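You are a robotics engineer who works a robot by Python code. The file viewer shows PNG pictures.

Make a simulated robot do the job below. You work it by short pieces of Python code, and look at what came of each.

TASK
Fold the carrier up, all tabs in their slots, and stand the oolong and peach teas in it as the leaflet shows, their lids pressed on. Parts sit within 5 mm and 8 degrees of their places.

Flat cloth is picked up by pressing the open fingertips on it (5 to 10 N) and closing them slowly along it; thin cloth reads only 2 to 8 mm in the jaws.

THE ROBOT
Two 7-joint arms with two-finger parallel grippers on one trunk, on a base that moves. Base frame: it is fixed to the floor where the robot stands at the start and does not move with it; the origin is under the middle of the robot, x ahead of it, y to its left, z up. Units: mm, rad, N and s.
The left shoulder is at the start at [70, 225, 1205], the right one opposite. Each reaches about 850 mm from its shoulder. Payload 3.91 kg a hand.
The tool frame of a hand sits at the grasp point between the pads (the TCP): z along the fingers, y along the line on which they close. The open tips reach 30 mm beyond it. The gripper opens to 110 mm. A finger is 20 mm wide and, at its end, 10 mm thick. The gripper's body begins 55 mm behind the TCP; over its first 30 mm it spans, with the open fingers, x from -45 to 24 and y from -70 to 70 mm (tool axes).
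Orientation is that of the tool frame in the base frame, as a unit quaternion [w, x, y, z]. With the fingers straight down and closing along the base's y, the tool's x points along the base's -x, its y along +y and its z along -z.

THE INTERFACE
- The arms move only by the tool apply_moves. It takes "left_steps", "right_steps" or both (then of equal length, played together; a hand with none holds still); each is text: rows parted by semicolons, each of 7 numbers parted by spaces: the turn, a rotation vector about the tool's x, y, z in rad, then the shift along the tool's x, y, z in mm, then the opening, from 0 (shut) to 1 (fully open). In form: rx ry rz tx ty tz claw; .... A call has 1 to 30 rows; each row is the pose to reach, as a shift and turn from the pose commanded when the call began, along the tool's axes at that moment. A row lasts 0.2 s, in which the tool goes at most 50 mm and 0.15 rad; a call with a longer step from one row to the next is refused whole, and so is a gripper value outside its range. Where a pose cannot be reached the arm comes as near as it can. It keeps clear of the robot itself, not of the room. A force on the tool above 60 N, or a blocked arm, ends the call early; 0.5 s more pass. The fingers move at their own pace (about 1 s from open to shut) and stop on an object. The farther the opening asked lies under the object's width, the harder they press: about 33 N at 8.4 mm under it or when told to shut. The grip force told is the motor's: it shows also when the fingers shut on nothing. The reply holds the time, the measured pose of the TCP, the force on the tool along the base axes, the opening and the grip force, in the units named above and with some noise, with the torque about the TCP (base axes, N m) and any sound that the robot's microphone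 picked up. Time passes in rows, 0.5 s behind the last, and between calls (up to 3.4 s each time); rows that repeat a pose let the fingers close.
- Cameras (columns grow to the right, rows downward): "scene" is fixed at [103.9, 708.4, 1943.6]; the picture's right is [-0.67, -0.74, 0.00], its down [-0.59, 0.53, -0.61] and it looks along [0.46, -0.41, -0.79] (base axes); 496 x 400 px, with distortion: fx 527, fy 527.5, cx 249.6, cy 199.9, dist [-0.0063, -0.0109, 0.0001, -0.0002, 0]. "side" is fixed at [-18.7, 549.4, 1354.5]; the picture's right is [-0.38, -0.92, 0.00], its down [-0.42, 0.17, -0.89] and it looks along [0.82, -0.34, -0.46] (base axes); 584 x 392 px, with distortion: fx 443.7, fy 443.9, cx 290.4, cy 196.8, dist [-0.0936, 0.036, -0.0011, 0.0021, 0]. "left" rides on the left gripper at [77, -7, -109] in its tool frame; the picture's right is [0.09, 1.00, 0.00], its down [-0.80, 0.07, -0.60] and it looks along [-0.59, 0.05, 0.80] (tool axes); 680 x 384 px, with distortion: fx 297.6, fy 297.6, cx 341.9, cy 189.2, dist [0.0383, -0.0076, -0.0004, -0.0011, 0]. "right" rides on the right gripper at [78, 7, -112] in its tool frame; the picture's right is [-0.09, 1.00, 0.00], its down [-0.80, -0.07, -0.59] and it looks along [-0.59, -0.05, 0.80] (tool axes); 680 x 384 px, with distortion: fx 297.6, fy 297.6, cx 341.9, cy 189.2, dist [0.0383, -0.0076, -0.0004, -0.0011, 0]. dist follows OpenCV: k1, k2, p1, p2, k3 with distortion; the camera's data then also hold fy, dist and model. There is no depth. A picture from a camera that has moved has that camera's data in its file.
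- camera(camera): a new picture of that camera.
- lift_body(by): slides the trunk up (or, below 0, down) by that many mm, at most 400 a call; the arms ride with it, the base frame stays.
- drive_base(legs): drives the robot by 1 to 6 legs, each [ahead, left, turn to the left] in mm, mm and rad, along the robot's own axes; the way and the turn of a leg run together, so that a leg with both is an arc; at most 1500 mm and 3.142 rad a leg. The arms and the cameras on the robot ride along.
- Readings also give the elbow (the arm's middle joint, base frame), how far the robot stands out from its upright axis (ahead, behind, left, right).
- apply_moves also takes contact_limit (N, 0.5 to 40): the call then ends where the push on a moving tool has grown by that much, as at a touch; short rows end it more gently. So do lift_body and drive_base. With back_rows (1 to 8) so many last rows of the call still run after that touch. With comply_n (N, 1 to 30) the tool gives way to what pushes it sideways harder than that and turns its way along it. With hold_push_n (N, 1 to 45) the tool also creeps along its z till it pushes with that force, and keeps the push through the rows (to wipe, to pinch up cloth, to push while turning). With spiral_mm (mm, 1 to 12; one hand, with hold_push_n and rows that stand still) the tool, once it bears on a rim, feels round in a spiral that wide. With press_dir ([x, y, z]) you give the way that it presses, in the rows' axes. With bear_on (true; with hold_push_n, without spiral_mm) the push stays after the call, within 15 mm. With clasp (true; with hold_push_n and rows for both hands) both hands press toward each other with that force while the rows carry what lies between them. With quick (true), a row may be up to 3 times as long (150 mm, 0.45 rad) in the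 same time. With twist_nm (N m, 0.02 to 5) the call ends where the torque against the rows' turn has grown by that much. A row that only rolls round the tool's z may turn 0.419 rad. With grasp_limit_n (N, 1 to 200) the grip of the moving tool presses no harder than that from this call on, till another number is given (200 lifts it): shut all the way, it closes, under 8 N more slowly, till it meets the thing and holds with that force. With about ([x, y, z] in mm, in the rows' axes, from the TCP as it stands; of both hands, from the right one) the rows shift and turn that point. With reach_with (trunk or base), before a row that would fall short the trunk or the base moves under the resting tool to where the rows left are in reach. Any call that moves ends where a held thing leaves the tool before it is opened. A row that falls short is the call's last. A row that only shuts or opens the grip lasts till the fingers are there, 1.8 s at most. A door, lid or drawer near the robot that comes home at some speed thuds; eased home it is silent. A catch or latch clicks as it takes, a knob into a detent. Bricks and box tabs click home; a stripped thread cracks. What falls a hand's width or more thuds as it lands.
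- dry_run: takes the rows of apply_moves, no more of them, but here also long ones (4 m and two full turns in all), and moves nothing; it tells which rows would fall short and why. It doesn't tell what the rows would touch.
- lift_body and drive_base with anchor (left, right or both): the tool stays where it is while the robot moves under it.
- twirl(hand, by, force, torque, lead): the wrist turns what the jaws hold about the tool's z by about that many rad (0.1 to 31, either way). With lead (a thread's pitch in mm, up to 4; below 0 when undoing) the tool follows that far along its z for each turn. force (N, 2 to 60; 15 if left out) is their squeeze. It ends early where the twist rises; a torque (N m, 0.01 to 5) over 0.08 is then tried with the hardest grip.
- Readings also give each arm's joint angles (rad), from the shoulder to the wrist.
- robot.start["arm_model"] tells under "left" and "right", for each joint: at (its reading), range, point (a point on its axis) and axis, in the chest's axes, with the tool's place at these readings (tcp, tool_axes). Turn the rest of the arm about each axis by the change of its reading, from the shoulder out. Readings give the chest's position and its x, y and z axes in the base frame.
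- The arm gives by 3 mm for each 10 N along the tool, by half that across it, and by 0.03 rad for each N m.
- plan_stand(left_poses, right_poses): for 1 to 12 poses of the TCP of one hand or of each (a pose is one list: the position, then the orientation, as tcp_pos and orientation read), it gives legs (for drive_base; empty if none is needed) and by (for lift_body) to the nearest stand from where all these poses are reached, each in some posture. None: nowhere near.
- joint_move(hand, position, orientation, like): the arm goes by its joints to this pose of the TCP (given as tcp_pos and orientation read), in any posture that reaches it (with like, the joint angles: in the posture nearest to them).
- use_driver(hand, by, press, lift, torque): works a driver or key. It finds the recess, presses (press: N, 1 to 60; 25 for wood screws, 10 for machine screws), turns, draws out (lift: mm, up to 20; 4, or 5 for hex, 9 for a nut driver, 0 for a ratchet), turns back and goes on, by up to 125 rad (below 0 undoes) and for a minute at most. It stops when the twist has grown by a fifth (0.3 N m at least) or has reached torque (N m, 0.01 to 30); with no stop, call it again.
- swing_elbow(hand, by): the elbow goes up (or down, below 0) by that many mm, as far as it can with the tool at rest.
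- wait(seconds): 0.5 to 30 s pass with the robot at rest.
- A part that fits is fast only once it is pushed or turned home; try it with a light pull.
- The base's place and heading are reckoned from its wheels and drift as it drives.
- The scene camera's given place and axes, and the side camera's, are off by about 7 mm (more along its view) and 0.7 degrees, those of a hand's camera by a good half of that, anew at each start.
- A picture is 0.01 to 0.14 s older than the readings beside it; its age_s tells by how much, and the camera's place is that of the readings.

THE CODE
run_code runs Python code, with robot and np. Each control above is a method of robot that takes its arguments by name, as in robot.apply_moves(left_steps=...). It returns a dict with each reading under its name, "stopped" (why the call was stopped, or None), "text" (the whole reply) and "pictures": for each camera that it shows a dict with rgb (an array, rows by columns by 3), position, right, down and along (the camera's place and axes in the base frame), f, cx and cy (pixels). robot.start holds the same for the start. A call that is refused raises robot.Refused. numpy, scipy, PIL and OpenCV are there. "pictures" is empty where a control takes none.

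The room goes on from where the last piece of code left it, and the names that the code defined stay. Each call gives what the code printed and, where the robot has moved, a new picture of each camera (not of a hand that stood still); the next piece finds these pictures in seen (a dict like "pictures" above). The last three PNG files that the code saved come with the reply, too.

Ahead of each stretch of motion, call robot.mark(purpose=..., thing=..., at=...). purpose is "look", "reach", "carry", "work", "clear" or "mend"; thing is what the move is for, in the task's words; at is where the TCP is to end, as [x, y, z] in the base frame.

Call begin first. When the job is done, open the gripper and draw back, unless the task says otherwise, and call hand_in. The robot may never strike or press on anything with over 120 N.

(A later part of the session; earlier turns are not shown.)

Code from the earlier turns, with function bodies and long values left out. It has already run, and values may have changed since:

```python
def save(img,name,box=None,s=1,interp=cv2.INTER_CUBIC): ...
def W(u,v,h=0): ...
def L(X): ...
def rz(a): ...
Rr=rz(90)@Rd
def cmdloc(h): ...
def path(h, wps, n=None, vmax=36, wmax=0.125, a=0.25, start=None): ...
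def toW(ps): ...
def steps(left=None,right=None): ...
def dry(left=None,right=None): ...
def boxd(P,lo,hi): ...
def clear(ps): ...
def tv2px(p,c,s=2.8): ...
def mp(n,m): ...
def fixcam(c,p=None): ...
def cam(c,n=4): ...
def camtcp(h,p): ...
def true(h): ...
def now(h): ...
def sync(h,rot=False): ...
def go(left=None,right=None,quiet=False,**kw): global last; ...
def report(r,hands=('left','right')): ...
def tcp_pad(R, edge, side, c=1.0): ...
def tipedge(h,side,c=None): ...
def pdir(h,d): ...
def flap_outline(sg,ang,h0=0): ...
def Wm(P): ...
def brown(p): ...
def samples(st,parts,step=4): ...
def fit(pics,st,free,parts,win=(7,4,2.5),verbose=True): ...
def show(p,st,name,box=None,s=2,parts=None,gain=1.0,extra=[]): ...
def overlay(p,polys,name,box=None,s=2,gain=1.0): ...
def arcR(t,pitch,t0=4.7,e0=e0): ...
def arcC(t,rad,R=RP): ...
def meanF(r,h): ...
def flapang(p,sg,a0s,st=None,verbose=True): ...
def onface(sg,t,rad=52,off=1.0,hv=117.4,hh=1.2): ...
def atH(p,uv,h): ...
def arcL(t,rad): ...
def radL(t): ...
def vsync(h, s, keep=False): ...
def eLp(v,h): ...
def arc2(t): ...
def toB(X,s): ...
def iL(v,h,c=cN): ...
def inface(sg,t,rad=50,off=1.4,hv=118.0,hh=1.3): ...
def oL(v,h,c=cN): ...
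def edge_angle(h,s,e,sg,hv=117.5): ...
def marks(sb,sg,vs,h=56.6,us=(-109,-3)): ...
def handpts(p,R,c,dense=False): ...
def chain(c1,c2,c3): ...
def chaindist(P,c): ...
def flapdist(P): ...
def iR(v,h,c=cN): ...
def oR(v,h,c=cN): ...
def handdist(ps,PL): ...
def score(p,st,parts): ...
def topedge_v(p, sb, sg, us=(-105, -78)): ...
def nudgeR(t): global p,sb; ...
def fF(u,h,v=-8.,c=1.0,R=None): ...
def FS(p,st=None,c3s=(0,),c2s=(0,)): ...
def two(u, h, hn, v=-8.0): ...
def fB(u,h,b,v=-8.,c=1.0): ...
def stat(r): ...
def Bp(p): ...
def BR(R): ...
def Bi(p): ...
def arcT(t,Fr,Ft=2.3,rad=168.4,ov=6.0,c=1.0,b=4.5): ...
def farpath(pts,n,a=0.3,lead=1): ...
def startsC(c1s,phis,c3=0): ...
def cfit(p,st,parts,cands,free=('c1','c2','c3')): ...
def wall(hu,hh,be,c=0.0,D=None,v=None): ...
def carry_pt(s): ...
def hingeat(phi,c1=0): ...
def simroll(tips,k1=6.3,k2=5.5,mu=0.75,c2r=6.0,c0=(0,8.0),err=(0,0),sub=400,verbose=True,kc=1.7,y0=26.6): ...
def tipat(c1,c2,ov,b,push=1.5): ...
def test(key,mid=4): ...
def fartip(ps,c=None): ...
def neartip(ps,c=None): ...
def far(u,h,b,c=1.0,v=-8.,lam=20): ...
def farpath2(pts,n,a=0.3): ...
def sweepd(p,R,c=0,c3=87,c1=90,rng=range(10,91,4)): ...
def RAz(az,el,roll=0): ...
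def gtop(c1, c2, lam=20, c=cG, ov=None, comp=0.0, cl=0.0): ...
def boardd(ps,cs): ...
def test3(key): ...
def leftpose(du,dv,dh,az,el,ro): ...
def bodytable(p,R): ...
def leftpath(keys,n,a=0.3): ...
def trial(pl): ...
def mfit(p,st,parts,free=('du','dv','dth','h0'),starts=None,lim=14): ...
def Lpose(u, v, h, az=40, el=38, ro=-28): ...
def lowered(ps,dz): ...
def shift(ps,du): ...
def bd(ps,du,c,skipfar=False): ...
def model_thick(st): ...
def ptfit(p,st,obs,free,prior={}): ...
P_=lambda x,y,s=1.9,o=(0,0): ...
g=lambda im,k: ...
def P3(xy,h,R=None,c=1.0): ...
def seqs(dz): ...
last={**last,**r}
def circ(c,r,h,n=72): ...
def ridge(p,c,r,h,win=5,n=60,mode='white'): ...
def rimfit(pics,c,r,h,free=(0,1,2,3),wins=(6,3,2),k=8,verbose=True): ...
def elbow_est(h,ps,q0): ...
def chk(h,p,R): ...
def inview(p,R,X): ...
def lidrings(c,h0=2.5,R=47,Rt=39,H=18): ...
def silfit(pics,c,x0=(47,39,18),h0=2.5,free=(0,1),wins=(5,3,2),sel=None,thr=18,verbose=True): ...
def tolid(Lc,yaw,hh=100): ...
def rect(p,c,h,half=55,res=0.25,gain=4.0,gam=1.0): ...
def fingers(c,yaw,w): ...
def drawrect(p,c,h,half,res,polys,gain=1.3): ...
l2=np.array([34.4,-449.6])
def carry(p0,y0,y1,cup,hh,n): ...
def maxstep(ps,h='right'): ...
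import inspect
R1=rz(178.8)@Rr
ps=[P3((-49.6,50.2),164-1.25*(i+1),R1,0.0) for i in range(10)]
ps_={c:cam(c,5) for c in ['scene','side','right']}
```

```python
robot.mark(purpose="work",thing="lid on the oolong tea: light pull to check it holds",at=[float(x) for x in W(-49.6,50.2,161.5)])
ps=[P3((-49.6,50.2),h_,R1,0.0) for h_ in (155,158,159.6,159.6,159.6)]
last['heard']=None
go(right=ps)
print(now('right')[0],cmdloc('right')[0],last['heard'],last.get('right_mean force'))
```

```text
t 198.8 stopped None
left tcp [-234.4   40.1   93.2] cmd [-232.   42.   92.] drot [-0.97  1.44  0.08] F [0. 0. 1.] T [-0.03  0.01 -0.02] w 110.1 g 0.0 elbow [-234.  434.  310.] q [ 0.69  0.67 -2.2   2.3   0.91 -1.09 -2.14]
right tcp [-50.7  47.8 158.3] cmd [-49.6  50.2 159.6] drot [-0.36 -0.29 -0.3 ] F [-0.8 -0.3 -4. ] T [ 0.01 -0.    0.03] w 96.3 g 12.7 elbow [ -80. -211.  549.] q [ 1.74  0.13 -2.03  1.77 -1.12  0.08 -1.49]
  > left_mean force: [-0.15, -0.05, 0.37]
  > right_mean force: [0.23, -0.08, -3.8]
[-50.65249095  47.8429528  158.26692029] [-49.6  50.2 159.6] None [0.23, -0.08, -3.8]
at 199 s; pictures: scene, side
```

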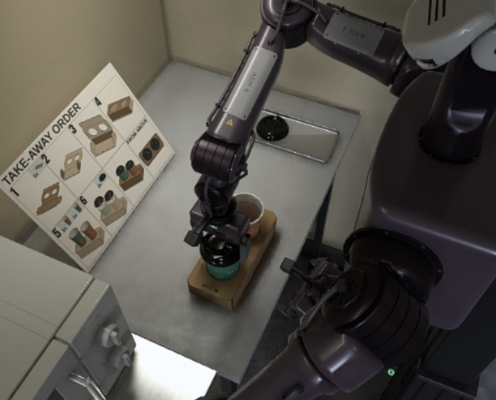

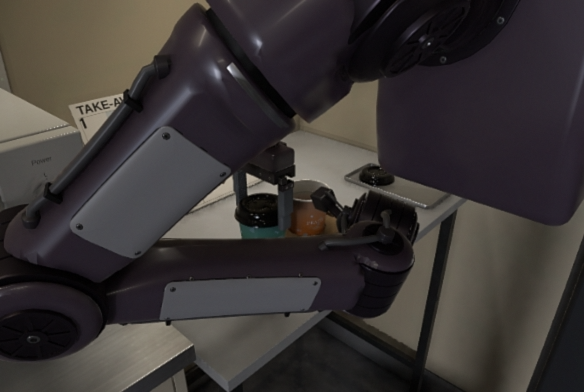

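```python
from scipy.interpolate import PchipInterpolator
def smooth_path(pts,yaws,n,c=1.0,a=0.25):
    pts=np.array(pts,float)
    d=np.r_[0,np.cumsum(np.linalg.norm(np.diff(pts,axis=0),axis=1))]
    f=PchipInterpolator(d,np.c_[pts,yaws],axis=0)
    t=np.arange(1,n+1)/n
    # trapezoid easing
    vm=1/(1-a)
    s=np.where(t<a,vm*t*t/(2*a),np.where(t>1-a,1-vm*(1-t)**2/(2*a),vm*(t-a/2)))
    q=f(s*d[-1])
    return [P3((x[0],x[1]),x[2],rz(x[3])@Rr,c) for x in q]
print(l2)
p2=smooth_path([(-49.6,50.2,158.3),(-49.6,50.0,190),(-48,35,212),(-35,-60,218),(10,-330,175),(30,-435,125),(34.4,-449.6,100)],[178.8,178.8,178,171,152,146,145],22,a=0.3)
ps=[P3((-49.6,50.2),158.3,R1,0.0)]+[P3((-49.6,50.2),158.3,R1,1.0)]*3+p2
for p in ps: print(np.round(p[0],1),p[2])
print(maxstep(ps))
print(robot.dry_run(**steps(None,ps))['text'][:600])
full=p2[::3]+[p2[-1],P3((35,-448),32.8,rz(145)@Rr,1.0),P3((35,-448),120,rz(145)@Rr,1.0),P3((0,-300),190,rz(180)@Rr,1.0),P3((-51,-63),195,rz(218.5)@Rr,1.0),P3((-51,-63),150,rz(218.5)@Rr,1.0)]
print(robot.dry_run(**steps(None,full))['text'][:600])
```

```text
[  34.4 -449.6]
[-49.6  50.2 158.3] 0.0
[-49.6  50.2 158.3] 1.0
[-49.6  50.2 158.3] 1.0
[-49.6  50.2 158.3] 1.0
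[-49.6  50.2 161.4] 1.0
[-49.6  50.2 170.4] 1.0
[-49.6  50.1 184.4] 1.0
[-49.   44.4 204. ] 1.0
[-46.8  25.3 213.6] 1.0
[-42.9  -4.7 216.4] 1.0
[-37.3 -44.2 217.9] 1.0
[-31.7 -81.9 217.6] 1.0
[ -26.  -119.1  215.3] 1.0
[ -20.  -156.3  211.2] 1.0
[ -13.8 -193.5  205.5] 1.0
[  -7.6 -230.4  198.6] 1.0
[  -1.2 -266.8  190.6] 1.0
[   5.1 -302.6  182. ] 1.0
[  11.4 -337.7  172.9] 1.0
[  17.7 -373.5  161.1] 1.0
[  23.1 -403.   147.7] 1.0
[  27.4 -424.   134.5] 1.0
[  30.6 -437.2  122.6] 1.0
[  32.7 -444.5  110.8] 1.0
[  34.  -448.4  102.7] 1.0
[  34.4 -449.6  100. ] 1.0
(np.float64(39.9), np.float64(0.053))
every row is in reach
every row is in reach
at 199 s; pictures: scene, side
```

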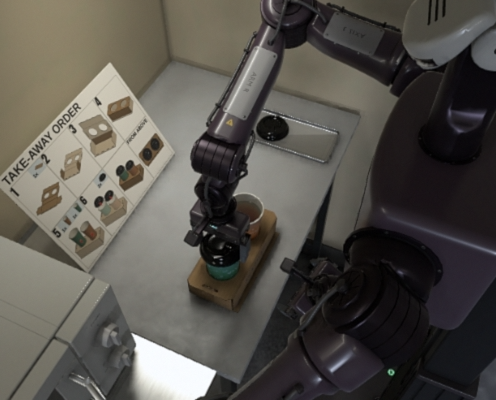

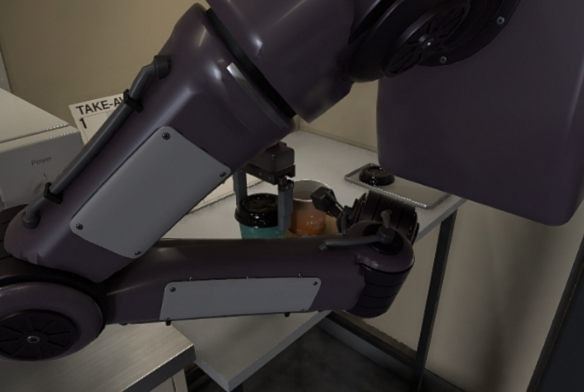

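```python
am=robot.start['arm_model']['right']
print(am if len(str(am))<2500 else str(am)[:2500])
print(last['chest position'],last['chest axes'],last['right_elbow'],last['right_joint angles'])
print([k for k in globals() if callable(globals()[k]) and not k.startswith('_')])
```

```text
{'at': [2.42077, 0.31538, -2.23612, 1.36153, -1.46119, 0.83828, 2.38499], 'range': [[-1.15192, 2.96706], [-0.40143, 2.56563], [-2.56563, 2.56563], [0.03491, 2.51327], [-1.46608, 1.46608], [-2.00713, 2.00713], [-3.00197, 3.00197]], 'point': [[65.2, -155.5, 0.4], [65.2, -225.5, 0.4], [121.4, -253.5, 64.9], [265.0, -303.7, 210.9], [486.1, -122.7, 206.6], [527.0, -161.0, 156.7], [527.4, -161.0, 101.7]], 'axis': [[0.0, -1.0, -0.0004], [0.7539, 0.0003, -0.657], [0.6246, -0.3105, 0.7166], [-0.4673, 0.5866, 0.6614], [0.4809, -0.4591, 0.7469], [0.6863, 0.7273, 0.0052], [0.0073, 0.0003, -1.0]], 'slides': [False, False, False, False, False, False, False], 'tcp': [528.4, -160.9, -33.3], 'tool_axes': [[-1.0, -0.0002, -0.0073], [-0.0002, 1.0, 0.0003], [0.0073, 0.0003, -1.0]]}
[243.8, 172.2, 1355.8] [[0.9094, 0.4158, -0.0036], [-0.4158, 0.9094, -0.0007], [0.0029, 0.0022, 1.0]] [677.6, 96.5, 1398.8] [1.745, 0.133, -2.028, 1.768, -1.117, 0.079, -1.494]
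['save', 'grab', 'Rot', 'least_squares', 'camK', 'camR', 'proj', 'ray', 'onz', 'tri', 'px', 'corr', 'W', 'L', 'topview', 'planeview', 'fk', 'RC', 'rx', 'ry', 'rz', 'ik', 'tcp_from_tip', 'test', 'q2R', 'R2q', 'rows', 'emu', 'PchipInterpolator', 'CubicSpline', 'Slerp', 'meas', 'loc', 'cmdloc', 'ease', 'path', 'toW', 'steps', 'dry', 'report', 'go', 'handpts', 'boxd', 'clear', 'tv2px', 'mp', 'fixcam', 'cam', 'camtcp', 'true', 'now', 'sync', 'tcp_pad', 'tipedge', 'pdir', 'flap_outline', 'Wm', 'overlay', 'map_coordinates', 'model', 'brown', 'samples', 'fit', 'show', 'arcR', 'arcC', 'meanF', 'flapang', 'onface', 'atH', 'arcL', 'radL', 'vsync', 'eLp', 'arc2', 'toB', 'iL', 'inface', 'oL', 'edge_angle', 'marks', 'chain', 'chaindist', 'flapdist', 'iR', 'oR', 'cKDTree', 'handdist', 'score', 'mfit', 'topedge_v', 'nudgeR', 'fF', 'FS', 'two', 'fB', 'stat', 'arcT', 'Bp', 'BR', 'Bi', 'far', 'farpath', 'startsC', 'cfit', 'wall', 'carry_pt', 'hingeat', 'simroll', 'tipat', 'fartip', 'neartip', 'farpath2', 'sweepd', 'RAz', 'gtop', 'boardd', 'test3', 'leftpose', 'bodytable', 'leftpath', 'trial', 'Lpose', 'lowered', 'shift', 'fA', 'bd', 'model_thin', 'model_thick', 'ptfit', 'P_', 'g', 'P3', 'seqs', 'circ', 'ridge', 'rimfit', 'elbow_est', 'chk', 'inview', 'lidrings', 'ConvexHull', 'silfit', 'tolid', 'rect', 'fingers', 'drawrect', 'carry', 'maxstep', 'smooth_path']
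at 199 s; pictures: none, as the robot has not moved
```

```python
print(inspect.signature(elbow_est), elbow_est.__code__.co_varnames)
Rc=np.array(last['chest axes']).T; Pc=np.array(last['chest position'])
S=Pc+Rc@np.array([65.2,-225.5,0.4]); E=np.array(last['right_elbow'])
Sl,El=L(*[S]),L(*[E])
print('shoulder',Sl,'elbow',El)
Wr=now('right')[0]+np.array([0,0,190.0])
a_,b_=np.linalg.norm(El-Sl),np.linalg.norm(Wr-El)
def frame(S,Wr):
    n=(Wr-S)/np.linalg.norm(Wr-S); up=np.array([0,0,1.])-n*n[2]; up/=np.linalg.norm(up); return n,up,np.cross(n,up)
n,up,sd=frame(Sl,Wr); e=El-Sl; sw=np.arctan2(e@sd,e@up); print(a_,b_,np.degrees(sw))
for T in [(34.4,-449.6,100),(34.4,-449.6,32)]:
    Wr=np.array(T)+[0,0,190]; n,up,sd=frame(Sl,Wr); d=np.linalg.norm(Wr-Sl)
    x=(a_*a_-b_*b_+d*d)/(2*d); r=np.sqrt(a_*a_-x*x)
    for ds in (-20,0,20,40):
        s_=sw+np.radians(ds); print(T,ds,np.round(Sl+n*x+r*(up*np.cos(s_)+sd*np.sin(s_))))
```

```text
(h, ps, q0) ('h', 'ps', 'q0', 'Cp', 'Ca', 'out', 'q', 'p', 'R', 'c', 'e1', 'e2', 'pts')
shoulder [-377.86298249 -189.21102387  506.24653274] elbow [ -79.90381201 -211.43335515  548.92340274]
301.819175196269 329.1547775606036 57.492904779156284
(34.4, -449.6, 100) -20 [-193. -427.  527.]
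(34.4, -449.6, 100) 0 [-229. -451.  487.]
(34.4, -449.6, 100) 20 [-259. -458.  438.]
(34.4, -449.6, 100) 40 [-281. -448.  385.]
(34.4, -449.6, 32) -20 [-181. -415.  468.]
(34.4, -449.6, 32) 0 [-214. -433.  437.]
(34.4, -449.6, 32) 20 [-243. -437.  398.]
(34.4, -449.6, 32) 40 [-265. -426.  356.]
at 199 s; pictures: none, as the robot has not moved
```

```python
robot.mark(purpose="clear",thing="lid on the oolong tea",at=[float(x) for x in W(-49.6,50.2,158.3)])
go(right=[P3((-49.6,50.2),158.0,R1,0.0)]+[P3((-49.6,50.2),158.0,R1,1.0)]*3,quiet=True)
print(last['right_gripper_width'],last['right_wrist_force'],last['stopped'])
if last['right_gripper_width']>107 and not last['stopped']:
    robot.mark(purpose="reach",thing="lid for the peach tea",at=[float(x) for x in W(34.4,-449.6,100)])
    go(right=p2)
```

```text
109.9 [1.4, 0.7, -0.7] None
t 205.0 stopped None
left tcp [-234.5   38.7   93.3] cmd [-232.   42.   92.] drot [-0.84  1.39 -0.06] F [-1.1 -0.3  1.1] T [-0.01  0.    0.02] w 110.1 g 0.1 elbow [-234.  437.  305.] q [ 0.69  0.67 -2.21  2.31  0.92 -1.09 -2.15]
right tcp [  32.4 -452.   101. ] cmd [  34.4 -449.6  100. ] drot [-0.24 -0.37 -0.03] F [-0.  -0.3  0.3] T [0.   0.   0.03] w 109.9 g 0.1 elbow [-228. -450.  503.] q [ 1.65  1.11 -2.19  1.3  -1.04  0.17 -2.3 ]
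at 205 s; pictures: scene, right, side
```

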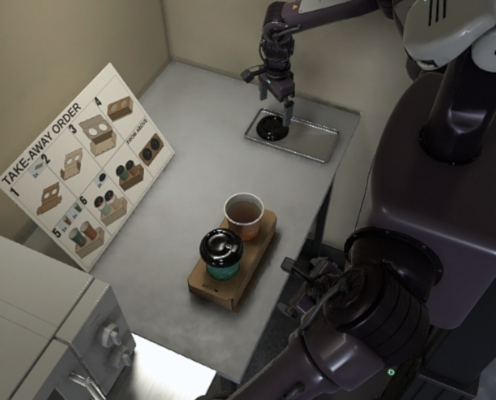

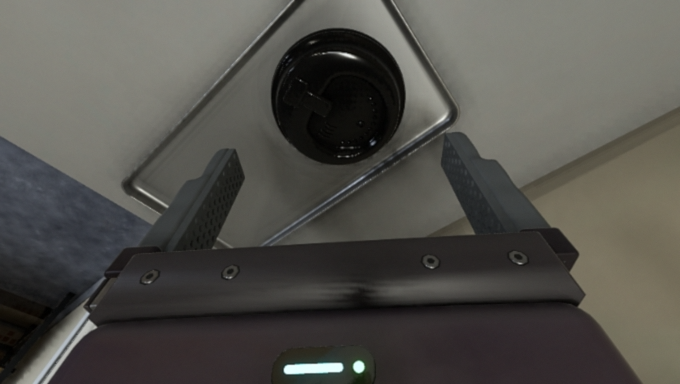

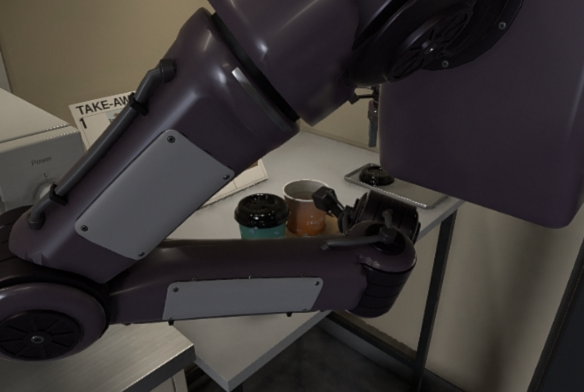

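```python
P={c:cam(c,6) for c in ['scene','side','right']}
try:
    r=silfit([P['right']],l2); print(r)
except Exception as e: print('err',e)
try:
    r=rimfit([P['scene'],P['side']],(-50.9,-64.7),43.2,137.8,free=(0,1)); print(r)
except Exception as e: print('err',e)
save(g(P['scene']['rgb'],1.3),'scene.png',(175,175,290,320),7)
save(g(P['side']['rgb'],1.8),'side.png',(215,160,345,250),8)
```

```text
lid [  34.8 -447.6   47.    39.    18.     2.5] n 90 med 0.47
[  34.77558504 -447.57817861   47.           39.           18.            2.5       ]
rim [-51.  -64.1  43.2 137.8] n 106 med 0.2
[-51.03912721 -64.10175899  43.2        137.8       ]
at 205 s; pictures: scene.png, side.png
```

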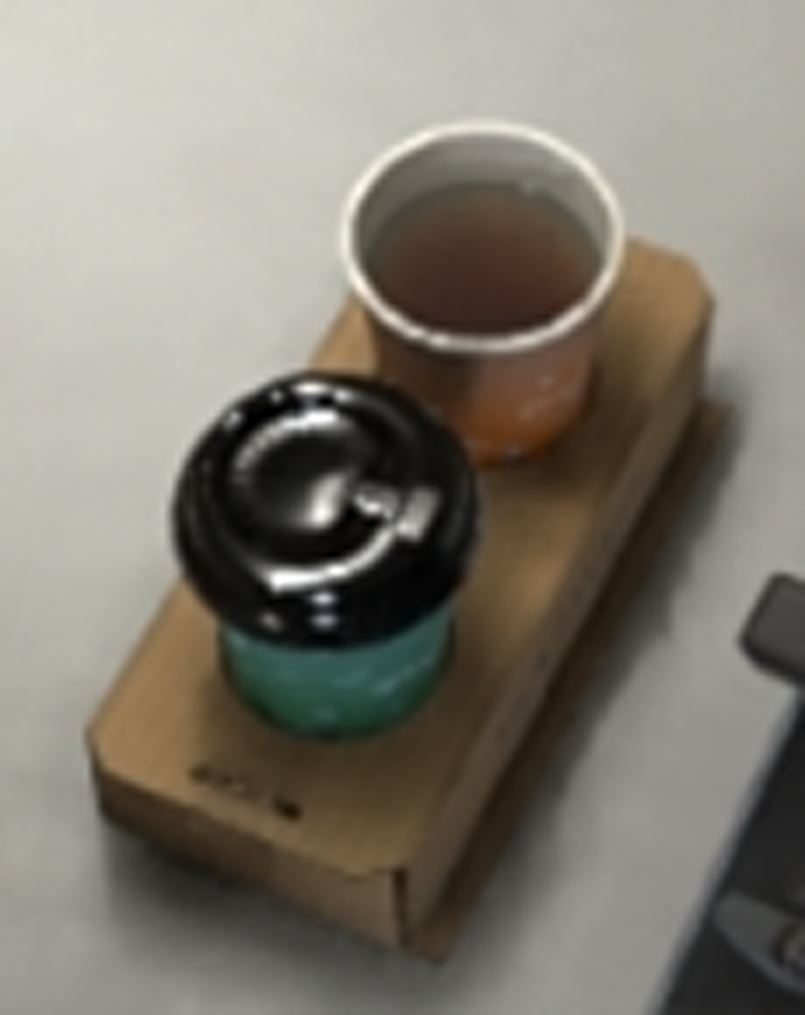

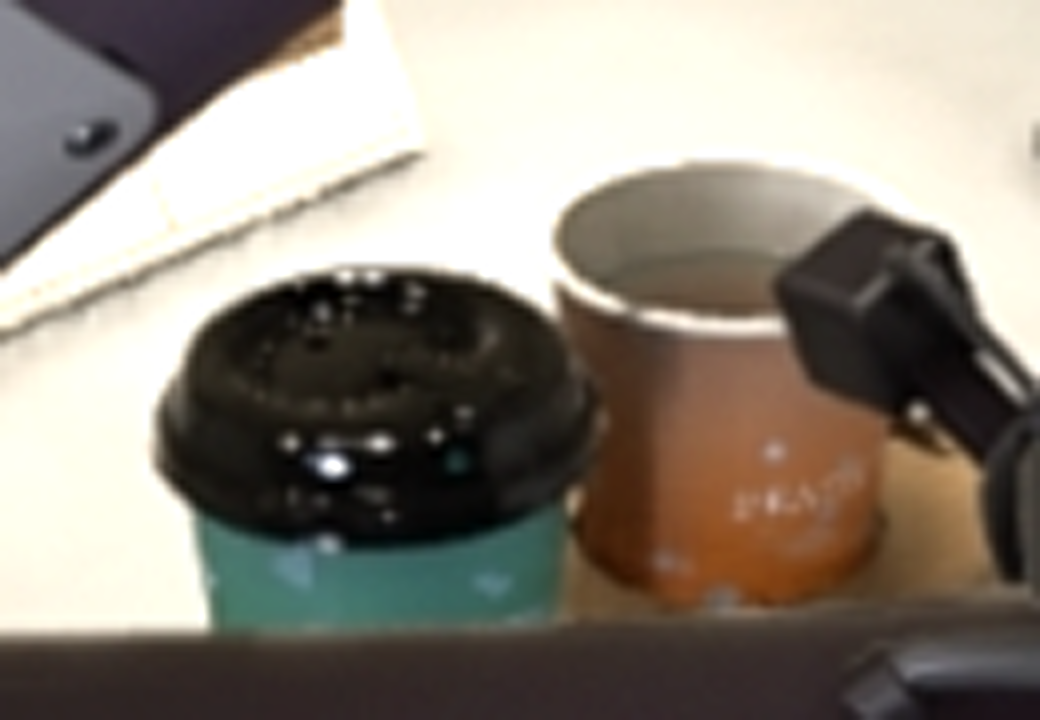

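```python
l2b=np.array([34.7,-448.2])
from PIL import Image
def tryit(f):
    try: return f()
    except Exception as e: print('err',repr(e))
fg=fingers(l2b,145,110); print(type(fg),np.shape(fg))
im=tryit(lambda: rect(P['right'],l2b,19.5,half=55,res=0.15,gain=3.0))
print(type(im),getattr(im,'shape',None))
save(im,'tab.png')
overlay(P['right'],[(circ(l2b,47,2.5),(255,255,0)),(circ(l2b,39,20),(0,255,255))]+[(np.c_[np.array(f)[:,:2],np.full(len(f),3.0)],(255,0,0)) for f in fg],'ov.png',(200,0,500,220),4,1.4)
```

```text
<class 'list'> (2, 5, 3)
<class 'numpy.ndarray'> (734, 734, 3)
at 205 s; pictures: tab.png, ov.png
```

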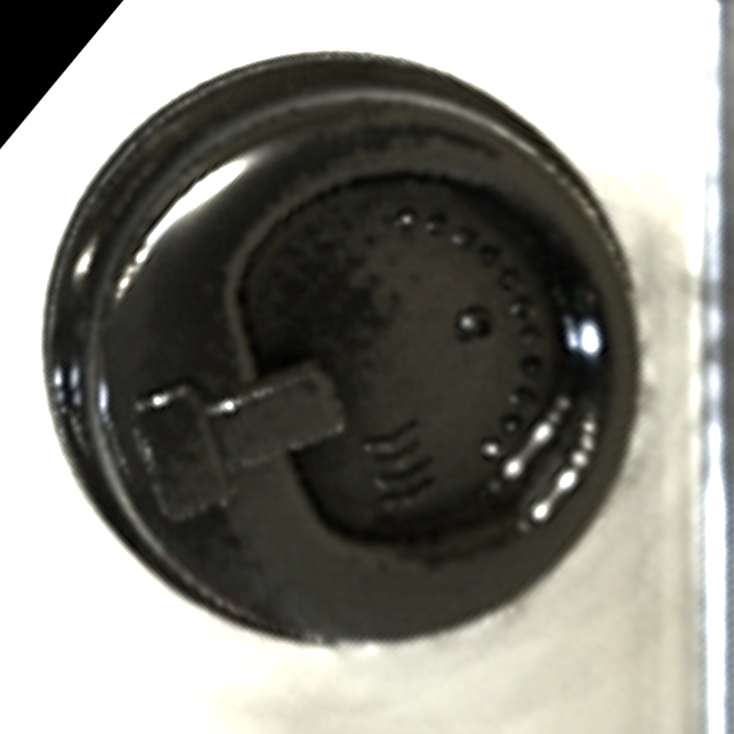

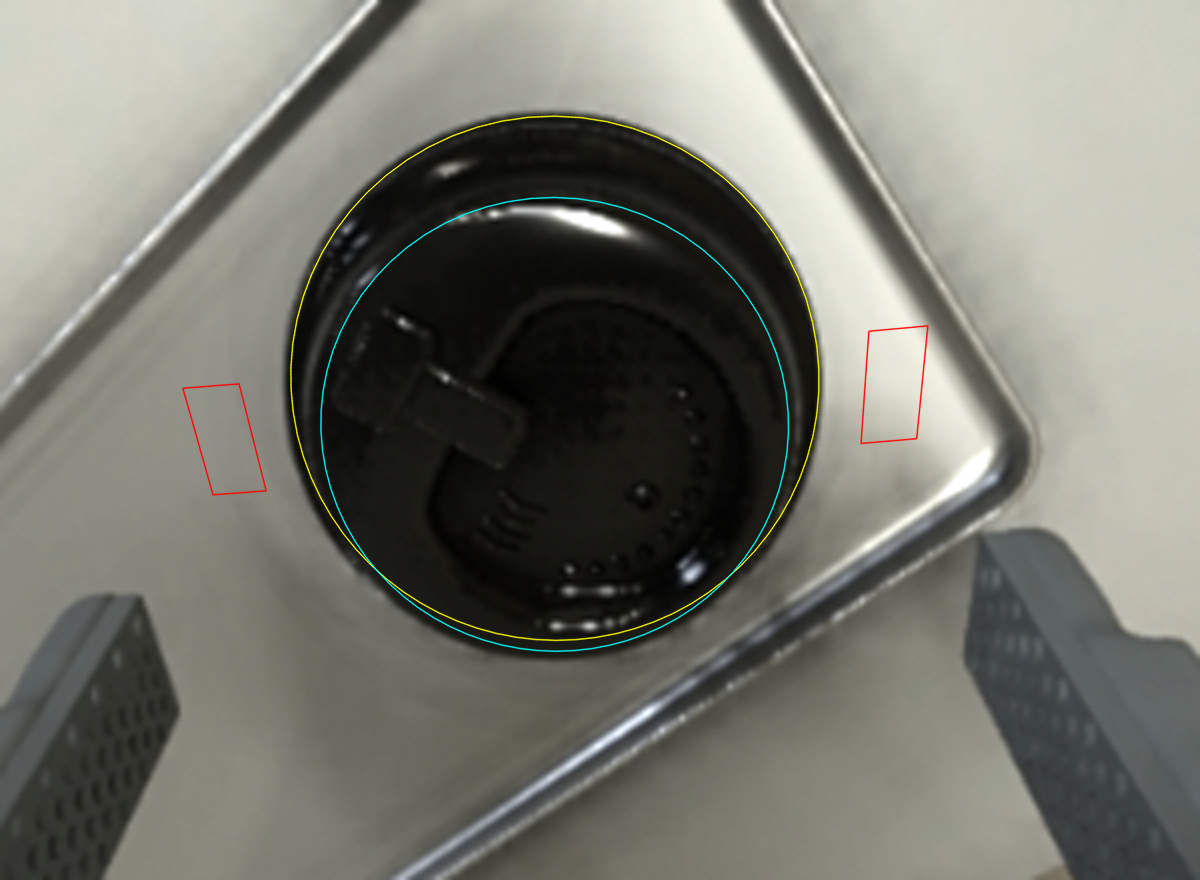

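```python
Y2=141.0; R2=rz(Y2)@Rr
tg=(35.6,-446.4)
robot.mark(purpose="reach",thing="lid for the peach tea",at=[float(x) for x in W(tg[0],tg[1],32.8)])
hs=[96,85,70,55,44,37,34,32.8]
ps=[]
for i,h_ in enumerate(hs):
    f=min(1,(i+1)/4)
    ps.append(P3((34.4+(tg[0]-34.4)*f,-449.6+(tg[1]+449.6)*f),h_,rz(145+(Y2-145)*f)@Rr,0.965))
go(right=ps)
F=np.array(last['right_wrist_force']); print(F)
if not last['stopped'] and abs(F[2])<6 and np.hypot(F[0],F[1])<3:
    go(right=[P3(tg,32.8,R2,0.0)]*2,grasp_limit_n=15)
```

```text
t 207.8 stopped None
left tcp [-234.5   38.7   93.3] cmd [-232.   42.   92.] drot [-0.86  1.4  -0.07] F [ 0.1 -0.4  0.4] T [-0.04 -0.01  0.  ] w 110.1 g 0.0 elbow [-235.  436.  307.] q [ 0.69  0.67 -2.21  2.31  0.92 -1.09 -2.15]
right tcp [  34.3 -446.8   35.3] cmd [  35.6 -446.4   32.8] drot [ 0.13 -0.31 -0.05] F [-0.   0.2 -0.9] T [0.   0.03 0.01] w 106.0 g 0.0 elbow [-203. -431.  471.] q [ 1.46  1.01 -2.17  1.16 -0.89  0.2  -2.21]
[-0.1  0.2 -0.9]
t 209.1 stopped None
left tcp [-234.4   38.6   93.3] cmd [-232.   42.   92.] drot [-0.86  1.4  -0.07] F [-0.   0.4  0.7] T [-0.04 -0.   -0.02] w 110.1 g 0.1 elbow [-235.  436.  307.] q [ 0.69  0.67 -2.21  2.31  0.92 -1.09 -2.15]
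right tcp [  34.1 -448.1   32.8] cmd [  35.6 -446.4   32.8] drot [ 0.07 -0.15 -0.12] F [0.6 0.1 0.2] T [-0.01  0.03  0.01] w 96.2 g 12.6 elbow [-207. -430.  470.] q [ 1.46  1.01 -2.17  1.16 -0.89  0.2  -2.21]
  > left_mean force: [-0.17, 0.18, -0.01]
  > right_mean force: [0.13, 0.11, 0.08]
at 209 s; pictures: scene, right, side
```

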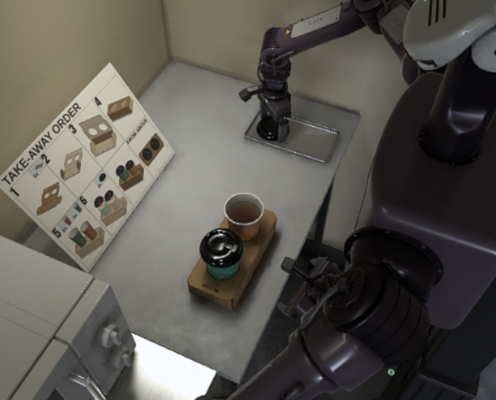

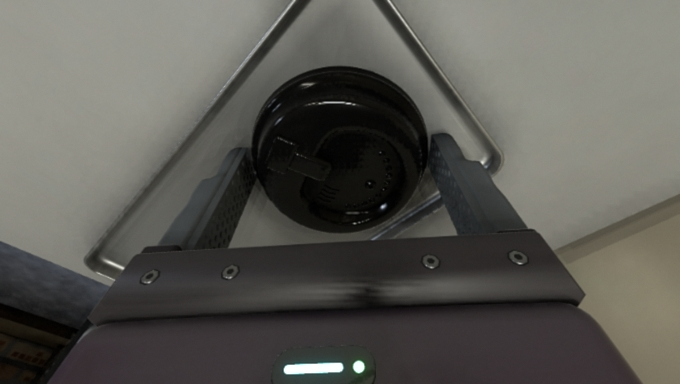

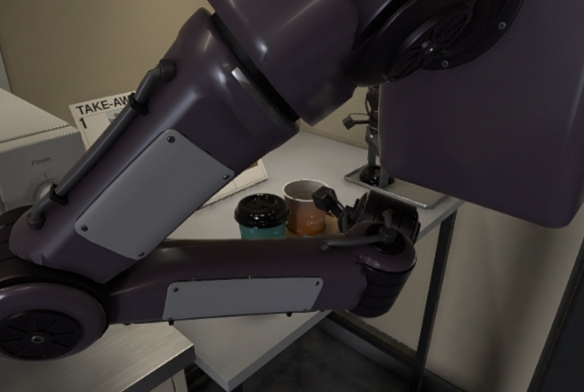

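```python
Pr=cam('right',6)
p_,R_=now('right')
r=silfit([Pr],(34.5,-447.6),h0=2.3); print(R_.T@(np.r_[r[:2],2.3]-p_))
im2=rect(Pr,r[:2],20,half=55,res=0.15,gain=3.5)
im1=rect(ps_['right'],(-50.3,50.3),152.5,half=55,res=0.15,gain=3.5)
save(np.hstack([im2,im1]),'tab.png')
Y3=Y2+70
p3=smooth_path([(35.6,-446.4,32.8),(35.4,-445,62),(29,-420,120),(5,-315,182),(-35,-140,205),(-48.5,-76,197),(-50.6,-63.8,183)],[Y2,Y2,Y2+4,Y2+25,Y3-10,Y3-1,Y3],20,c=0.0,a=0.3)
for p in p3: print(np.round(p[0],1))
print(maxstep(p3)); print(robot.dry_run(**steps(None,p3))['text'][:300])
```

```text
lid [  33.8 -448.3   47.    39.    18.     2.3] n 88 med 1.02
[-0.44278844 -0.12980499 30.50917617]
[  35.6 -446.4   35.7]
[  35.6 -446.1   44.5]
[  35.4 -445.3   58.7]
[  34.6 -441.7   78.5]
[  31.8 -430.8  103.4]
[  27.5 -413.9  127.1]
[  21.6 -388.4  148.6]
[  14.5 -357.1  166.7]
[   7.1 -324.3  179.5]
[  -0.1 -292.8  187. ]
[  -7.7 -260.1  193.3]
[ -15.5 -226.4  198.6]
[ -23.3 -192.4  202.5]
[ -31.  -158.4  204.7]
[ -37.8 -127.2  204.7]
[ -43.6 -100.5  202.2]
[-47.4 -81.7 198.6]
[-49.4 -70.9 193.2]
[-50.3 -65.5 185.6]
[-50.6 -63.8 183. ]
(np.float64(36.9), np.float64(0.124))
every row is in reach
at 209 s; pictures: scene, side, tab.png
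```

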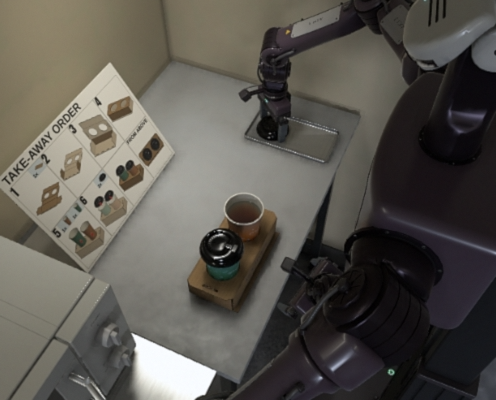

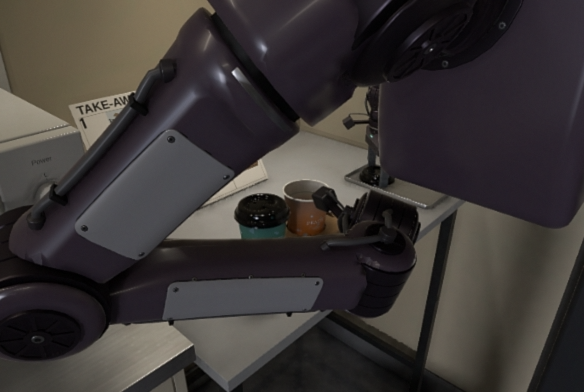

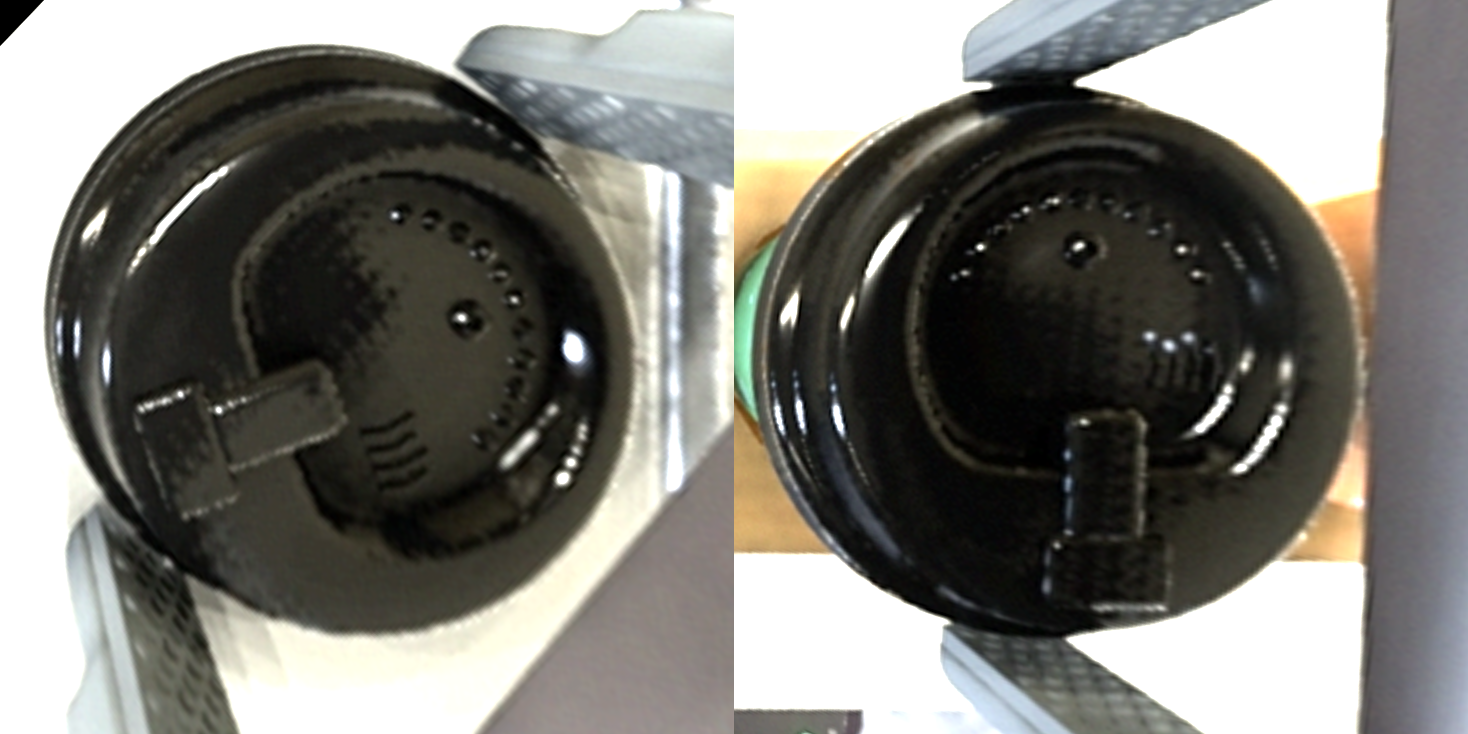

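```python
Y3=210.0; R3=rz(Y3)@Rr
p3=smooth_path([(35.6,-446.4,32.8),(35.4,-445,62),(29,-420,120),(5,-315,182),(-35,-140,205),(-48.5,-76,197),(-50.4,-63.8,183)],[Y2,Y2,Y2+4,Y2+25,Y3-10,Y3-1,Y3],20,c=0.0,a=0.3)
robot.mark(purpose="carry",thing="lid for the peach tea",at=[float(x) for x in W(-50.4,-63.8,183)])
go(right=p3)
P={c:cam(c,6) for c in ['scene','side','right']}
print(now('right')[0])
```

```text
t 214.1 stopped None
left tcp [-234.1   39.4   93.2] cmd [-232.   42.   92.] drot [-1.01  1.36 -0.01] F [-0.6 -0.1 -0.3] T [ 0.01 -0.03  0.01] w 110.1 g 0.0 elbow [-230.  435.  308.] q [ 0.69  0.67 -2.2   2.31  0.91 -1.09 -2.14]
right tcp [-50.4 -65.3 183.5] cmd [-50.4 -63.8 183. ] drot [ 0.07 -0.58 -0.39] F [-0.3 -0.1  0.4] T [0.01 0.02 0.  ] w 96.2 g 13.4 elbow [-116. -330.  543.] q [ 1.76  0.56 -1.97  2.02 -1.23  0.   -2.22]
[-50.43067347 -65.2685776  183.4756801 ]
at 214 s; pictures: scene, right, side
```

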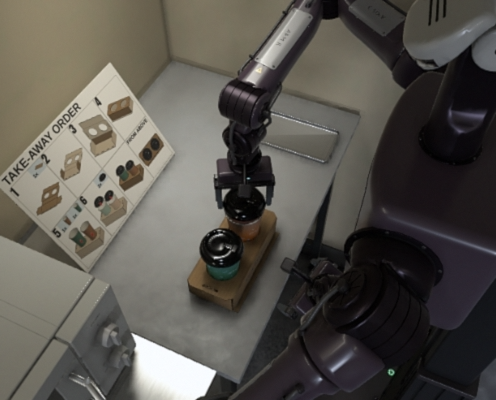

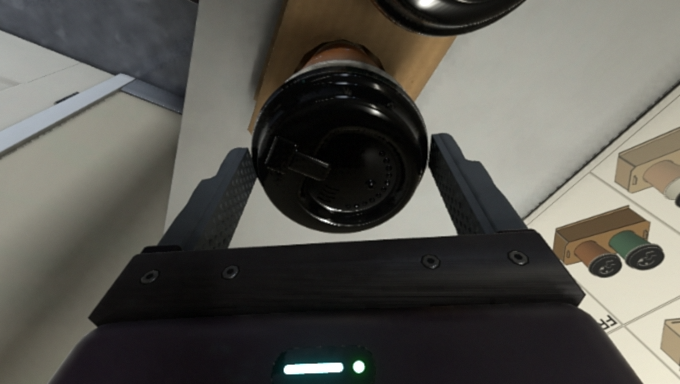

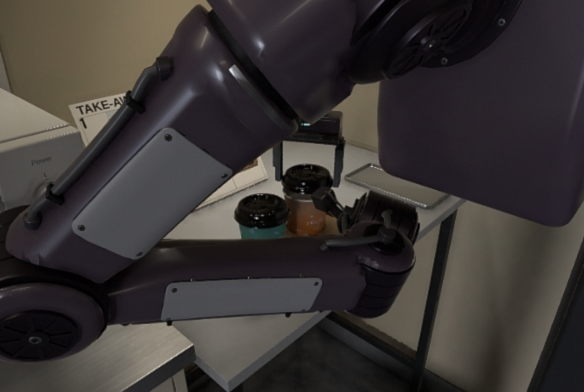

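```python
OC=(-51.0,-64.1)
p_,R_=now('right'); lc=p_+R_@np.array([-0.45,-0.1,30.6]); print(lc)
pol=[(circ(OC,43.2,137.8),(255,255,0)),(circ(lc[:2],47,lc[2]),(255,0,0)),(circ(lc[:2],39,lc[2]+18),(0,255,255))]
overlay(P['scene'],pol,'scene.png',(205,170,285,255),10,1.4)
overlay(P['side'],pol,'side.png',(265,150,355,235),10,2.0)
overlay(P['right'],pol,'right.png',(220,20,460,250),4,1.4)
r=silfit([P['scene'],P['side']],lc[:2],h0=lc[2])
r=silfit([P['scene'],P['side']],(-49.8,50.2),h0=134)
r=silfit([P['scene'],P['side']],(-49.8,50.2),h0=134,free=(0,1,5))
```

```text
[-49.98624548 -65.67433766 152.87812558]
lid [-52.1 -64.7  47.   39.   18.  152.9] n 154 med 0.49
lid [-51.6  49.6  47.   39.   18.  134. ] n 168 med 0.28
lid [-51.1  49.   47.   39.   18.  133. ] n 170 med 0.28
at 214 s; pictures: scene.png, side.png, right.png
```

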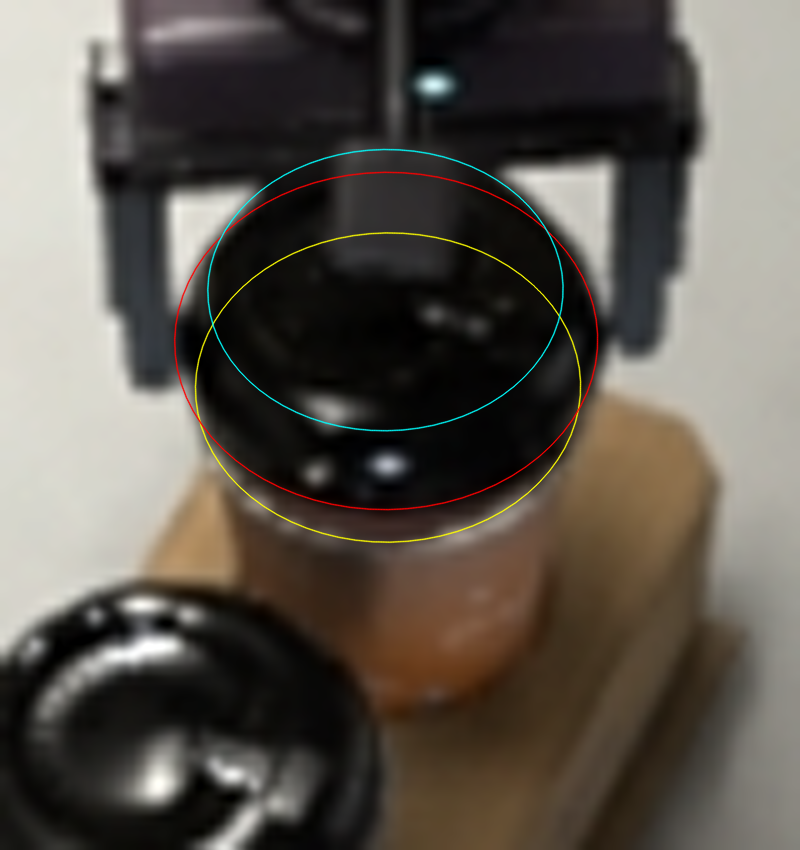

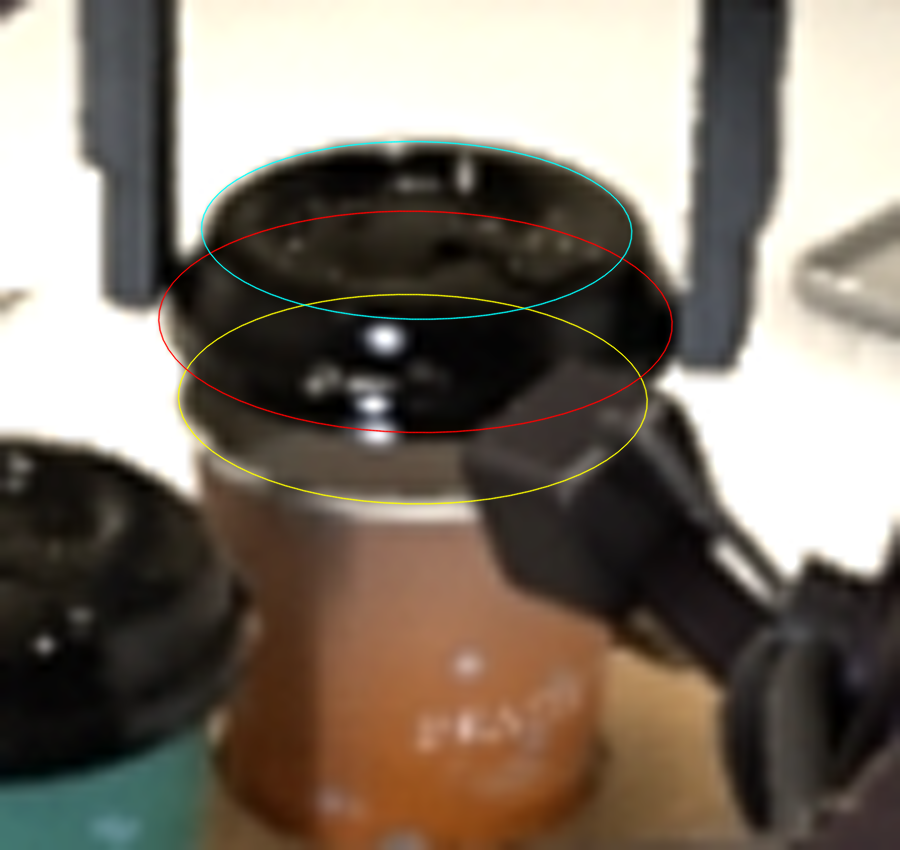

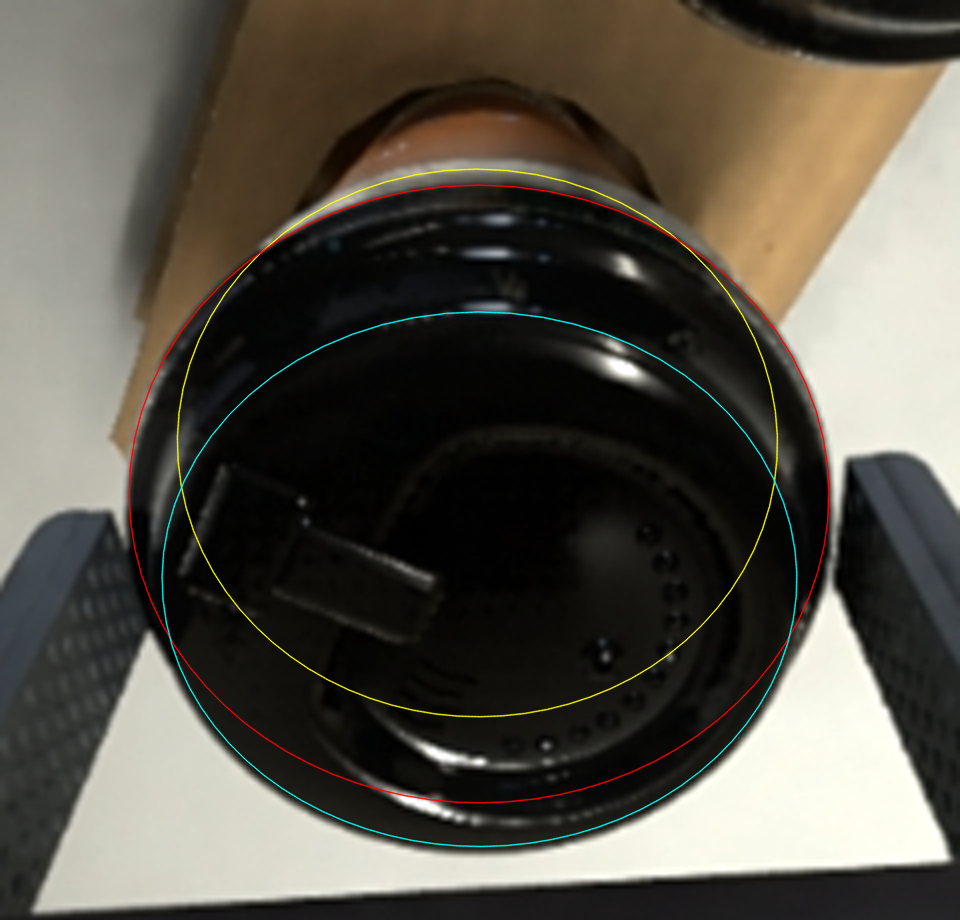

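```python
T2=(-50.8,-63.6)
robot.mark(purpose="carry",thing="lid for the peach tea",at=[float(x) for x in W(T2[0],T2[1],165)])
last['heard']=None
go(right=path('right',[P3(T2,164,R3,0.0)],n=8),contact_limit=4)
F=np.array(last['right_wrist_force'])
if not last['stopped'] and np.hypot(F[0],F[1])<3 and F[2]<4:
    robot.mark(purpose="work",thing="press the lid onto the peach tea",at=[float(x) for x in W(T2[0],T2[1],160)])
    go(right=[P3(T2,164-1.25*(i+1),R3,0.0) for i in range(10)],contact_limit=20)
print(now('right')[0],cmdloc('right')[0],last['heard'])
```

```text
t 216.2 stopped stopped in row 8 (right hand): the force on the tool changed by as much as was asked; the commanded pose now lies on the row's line, as far along as the tool got
left tcp [-234.    39.6   93.1] cmd [-232.   42.   92.] drot [-1.    1.38  0.  ] F [ 0.  -0.2 -0.7] T [0.02 0.01 0.04] w 110.1 g 0.0 elbow [-233.  434.  309.] q [ 0.69  0.67 -2.2   2.31  0.91 -1.09 -2.14]
right tcp [-52.8 -63.7 169.9] cmd [-50.8 -63.6 164. ] drot [ 0.18 -0.67 -0.36] F [0.3 0.3 1.5] T [ 0.02 -0.05 -0.04] w 96.2 g 13.4 elbow [-112. -328.  537.] q [ 1.73  0.55 -1.99  2.   -1.2  -0.03 -2.23]
  > stopped in row 8 (right hand): the force on the tool changed by as much as was asked; the commanded pose now lies on the row's line, as far along as the tool got
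[-52.76735846 -63.65805456 169.89356224] [-52.76735846 -63.65805456 169.89356224] None
at 216 s; pictures: scene, right, side
```

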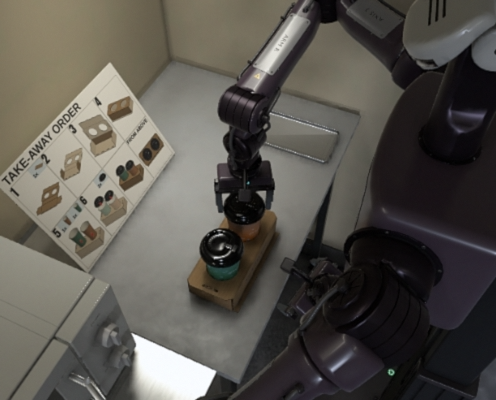

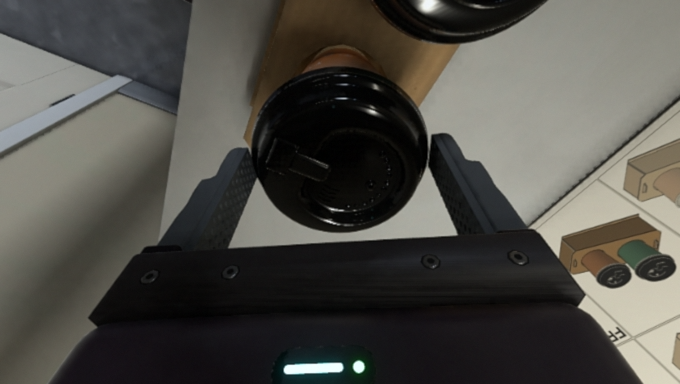

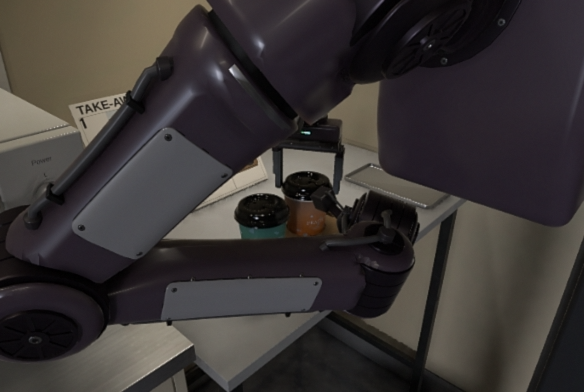

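```python
P2={c:cam(c,8) for c in ['scene','side','right']}
p_,R_=now('right'); lc=p_+R_@np.array([-0.45,-0.1,30.6]); print(lc)
r=silfit([P2['scene'],P2['side']],lc[:2],h0=lc[2])
r=silfit([P2['scene']],lc[:2],h0=lc[2]);r=silfit([P2['side']],lc[:2],h0=lc[2])
print('lid1'); 
for c in ['scene','side']: silfit([P2[c]],(-50.5,50),h0=133.3)
print('rim (hand cam, hover)'); rimfit([P['right']],OC,43.2,137.8,free=(0,1))
print(last['right_ft_torque'],last['right_wrist_force'])
pol=[(circ(OC,45,138),(255,255,0)),(circ(lc[:2],47,lc[2]),(255,0,0))]
overlay(P2['scene'],pol,'scene.png',(205,170,285,255),10,1.4)
overlay(P2['side'],pol,'side.png',(265,150,355,235),10,2.0)
overlay(P2['right'],pol,'right.png',(220,20,460,250),4,1.4)
```

```text
[-52.27342943 -64.00477409 139.29604078]
lid [-51.9 -64.8  47.   39.   18.  139.3] n 149 med 0.25
lid [-51.6 -64.7  47.   39.   18.  139.3] n 72 med 0.27
lid [-52.2 -65.   47.   39.   18.  139.3] n 78 med 0.25
lid1
lid [-50.8  49.3  47.   39.   18.  133.3] n 86 med 0.25
lid [-52.   49.   47.   39.   18.  133.3] n 79 med 0.27
rim (hand cam, hover)
rim [-50.5 -63.5  43.2 137.8] n 20 med 0.28
[0.04, -0.04, -0.04] [0.2, 0.4, 1.5]
at 216 s; pictures: scene.png, side.png, right.png
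```

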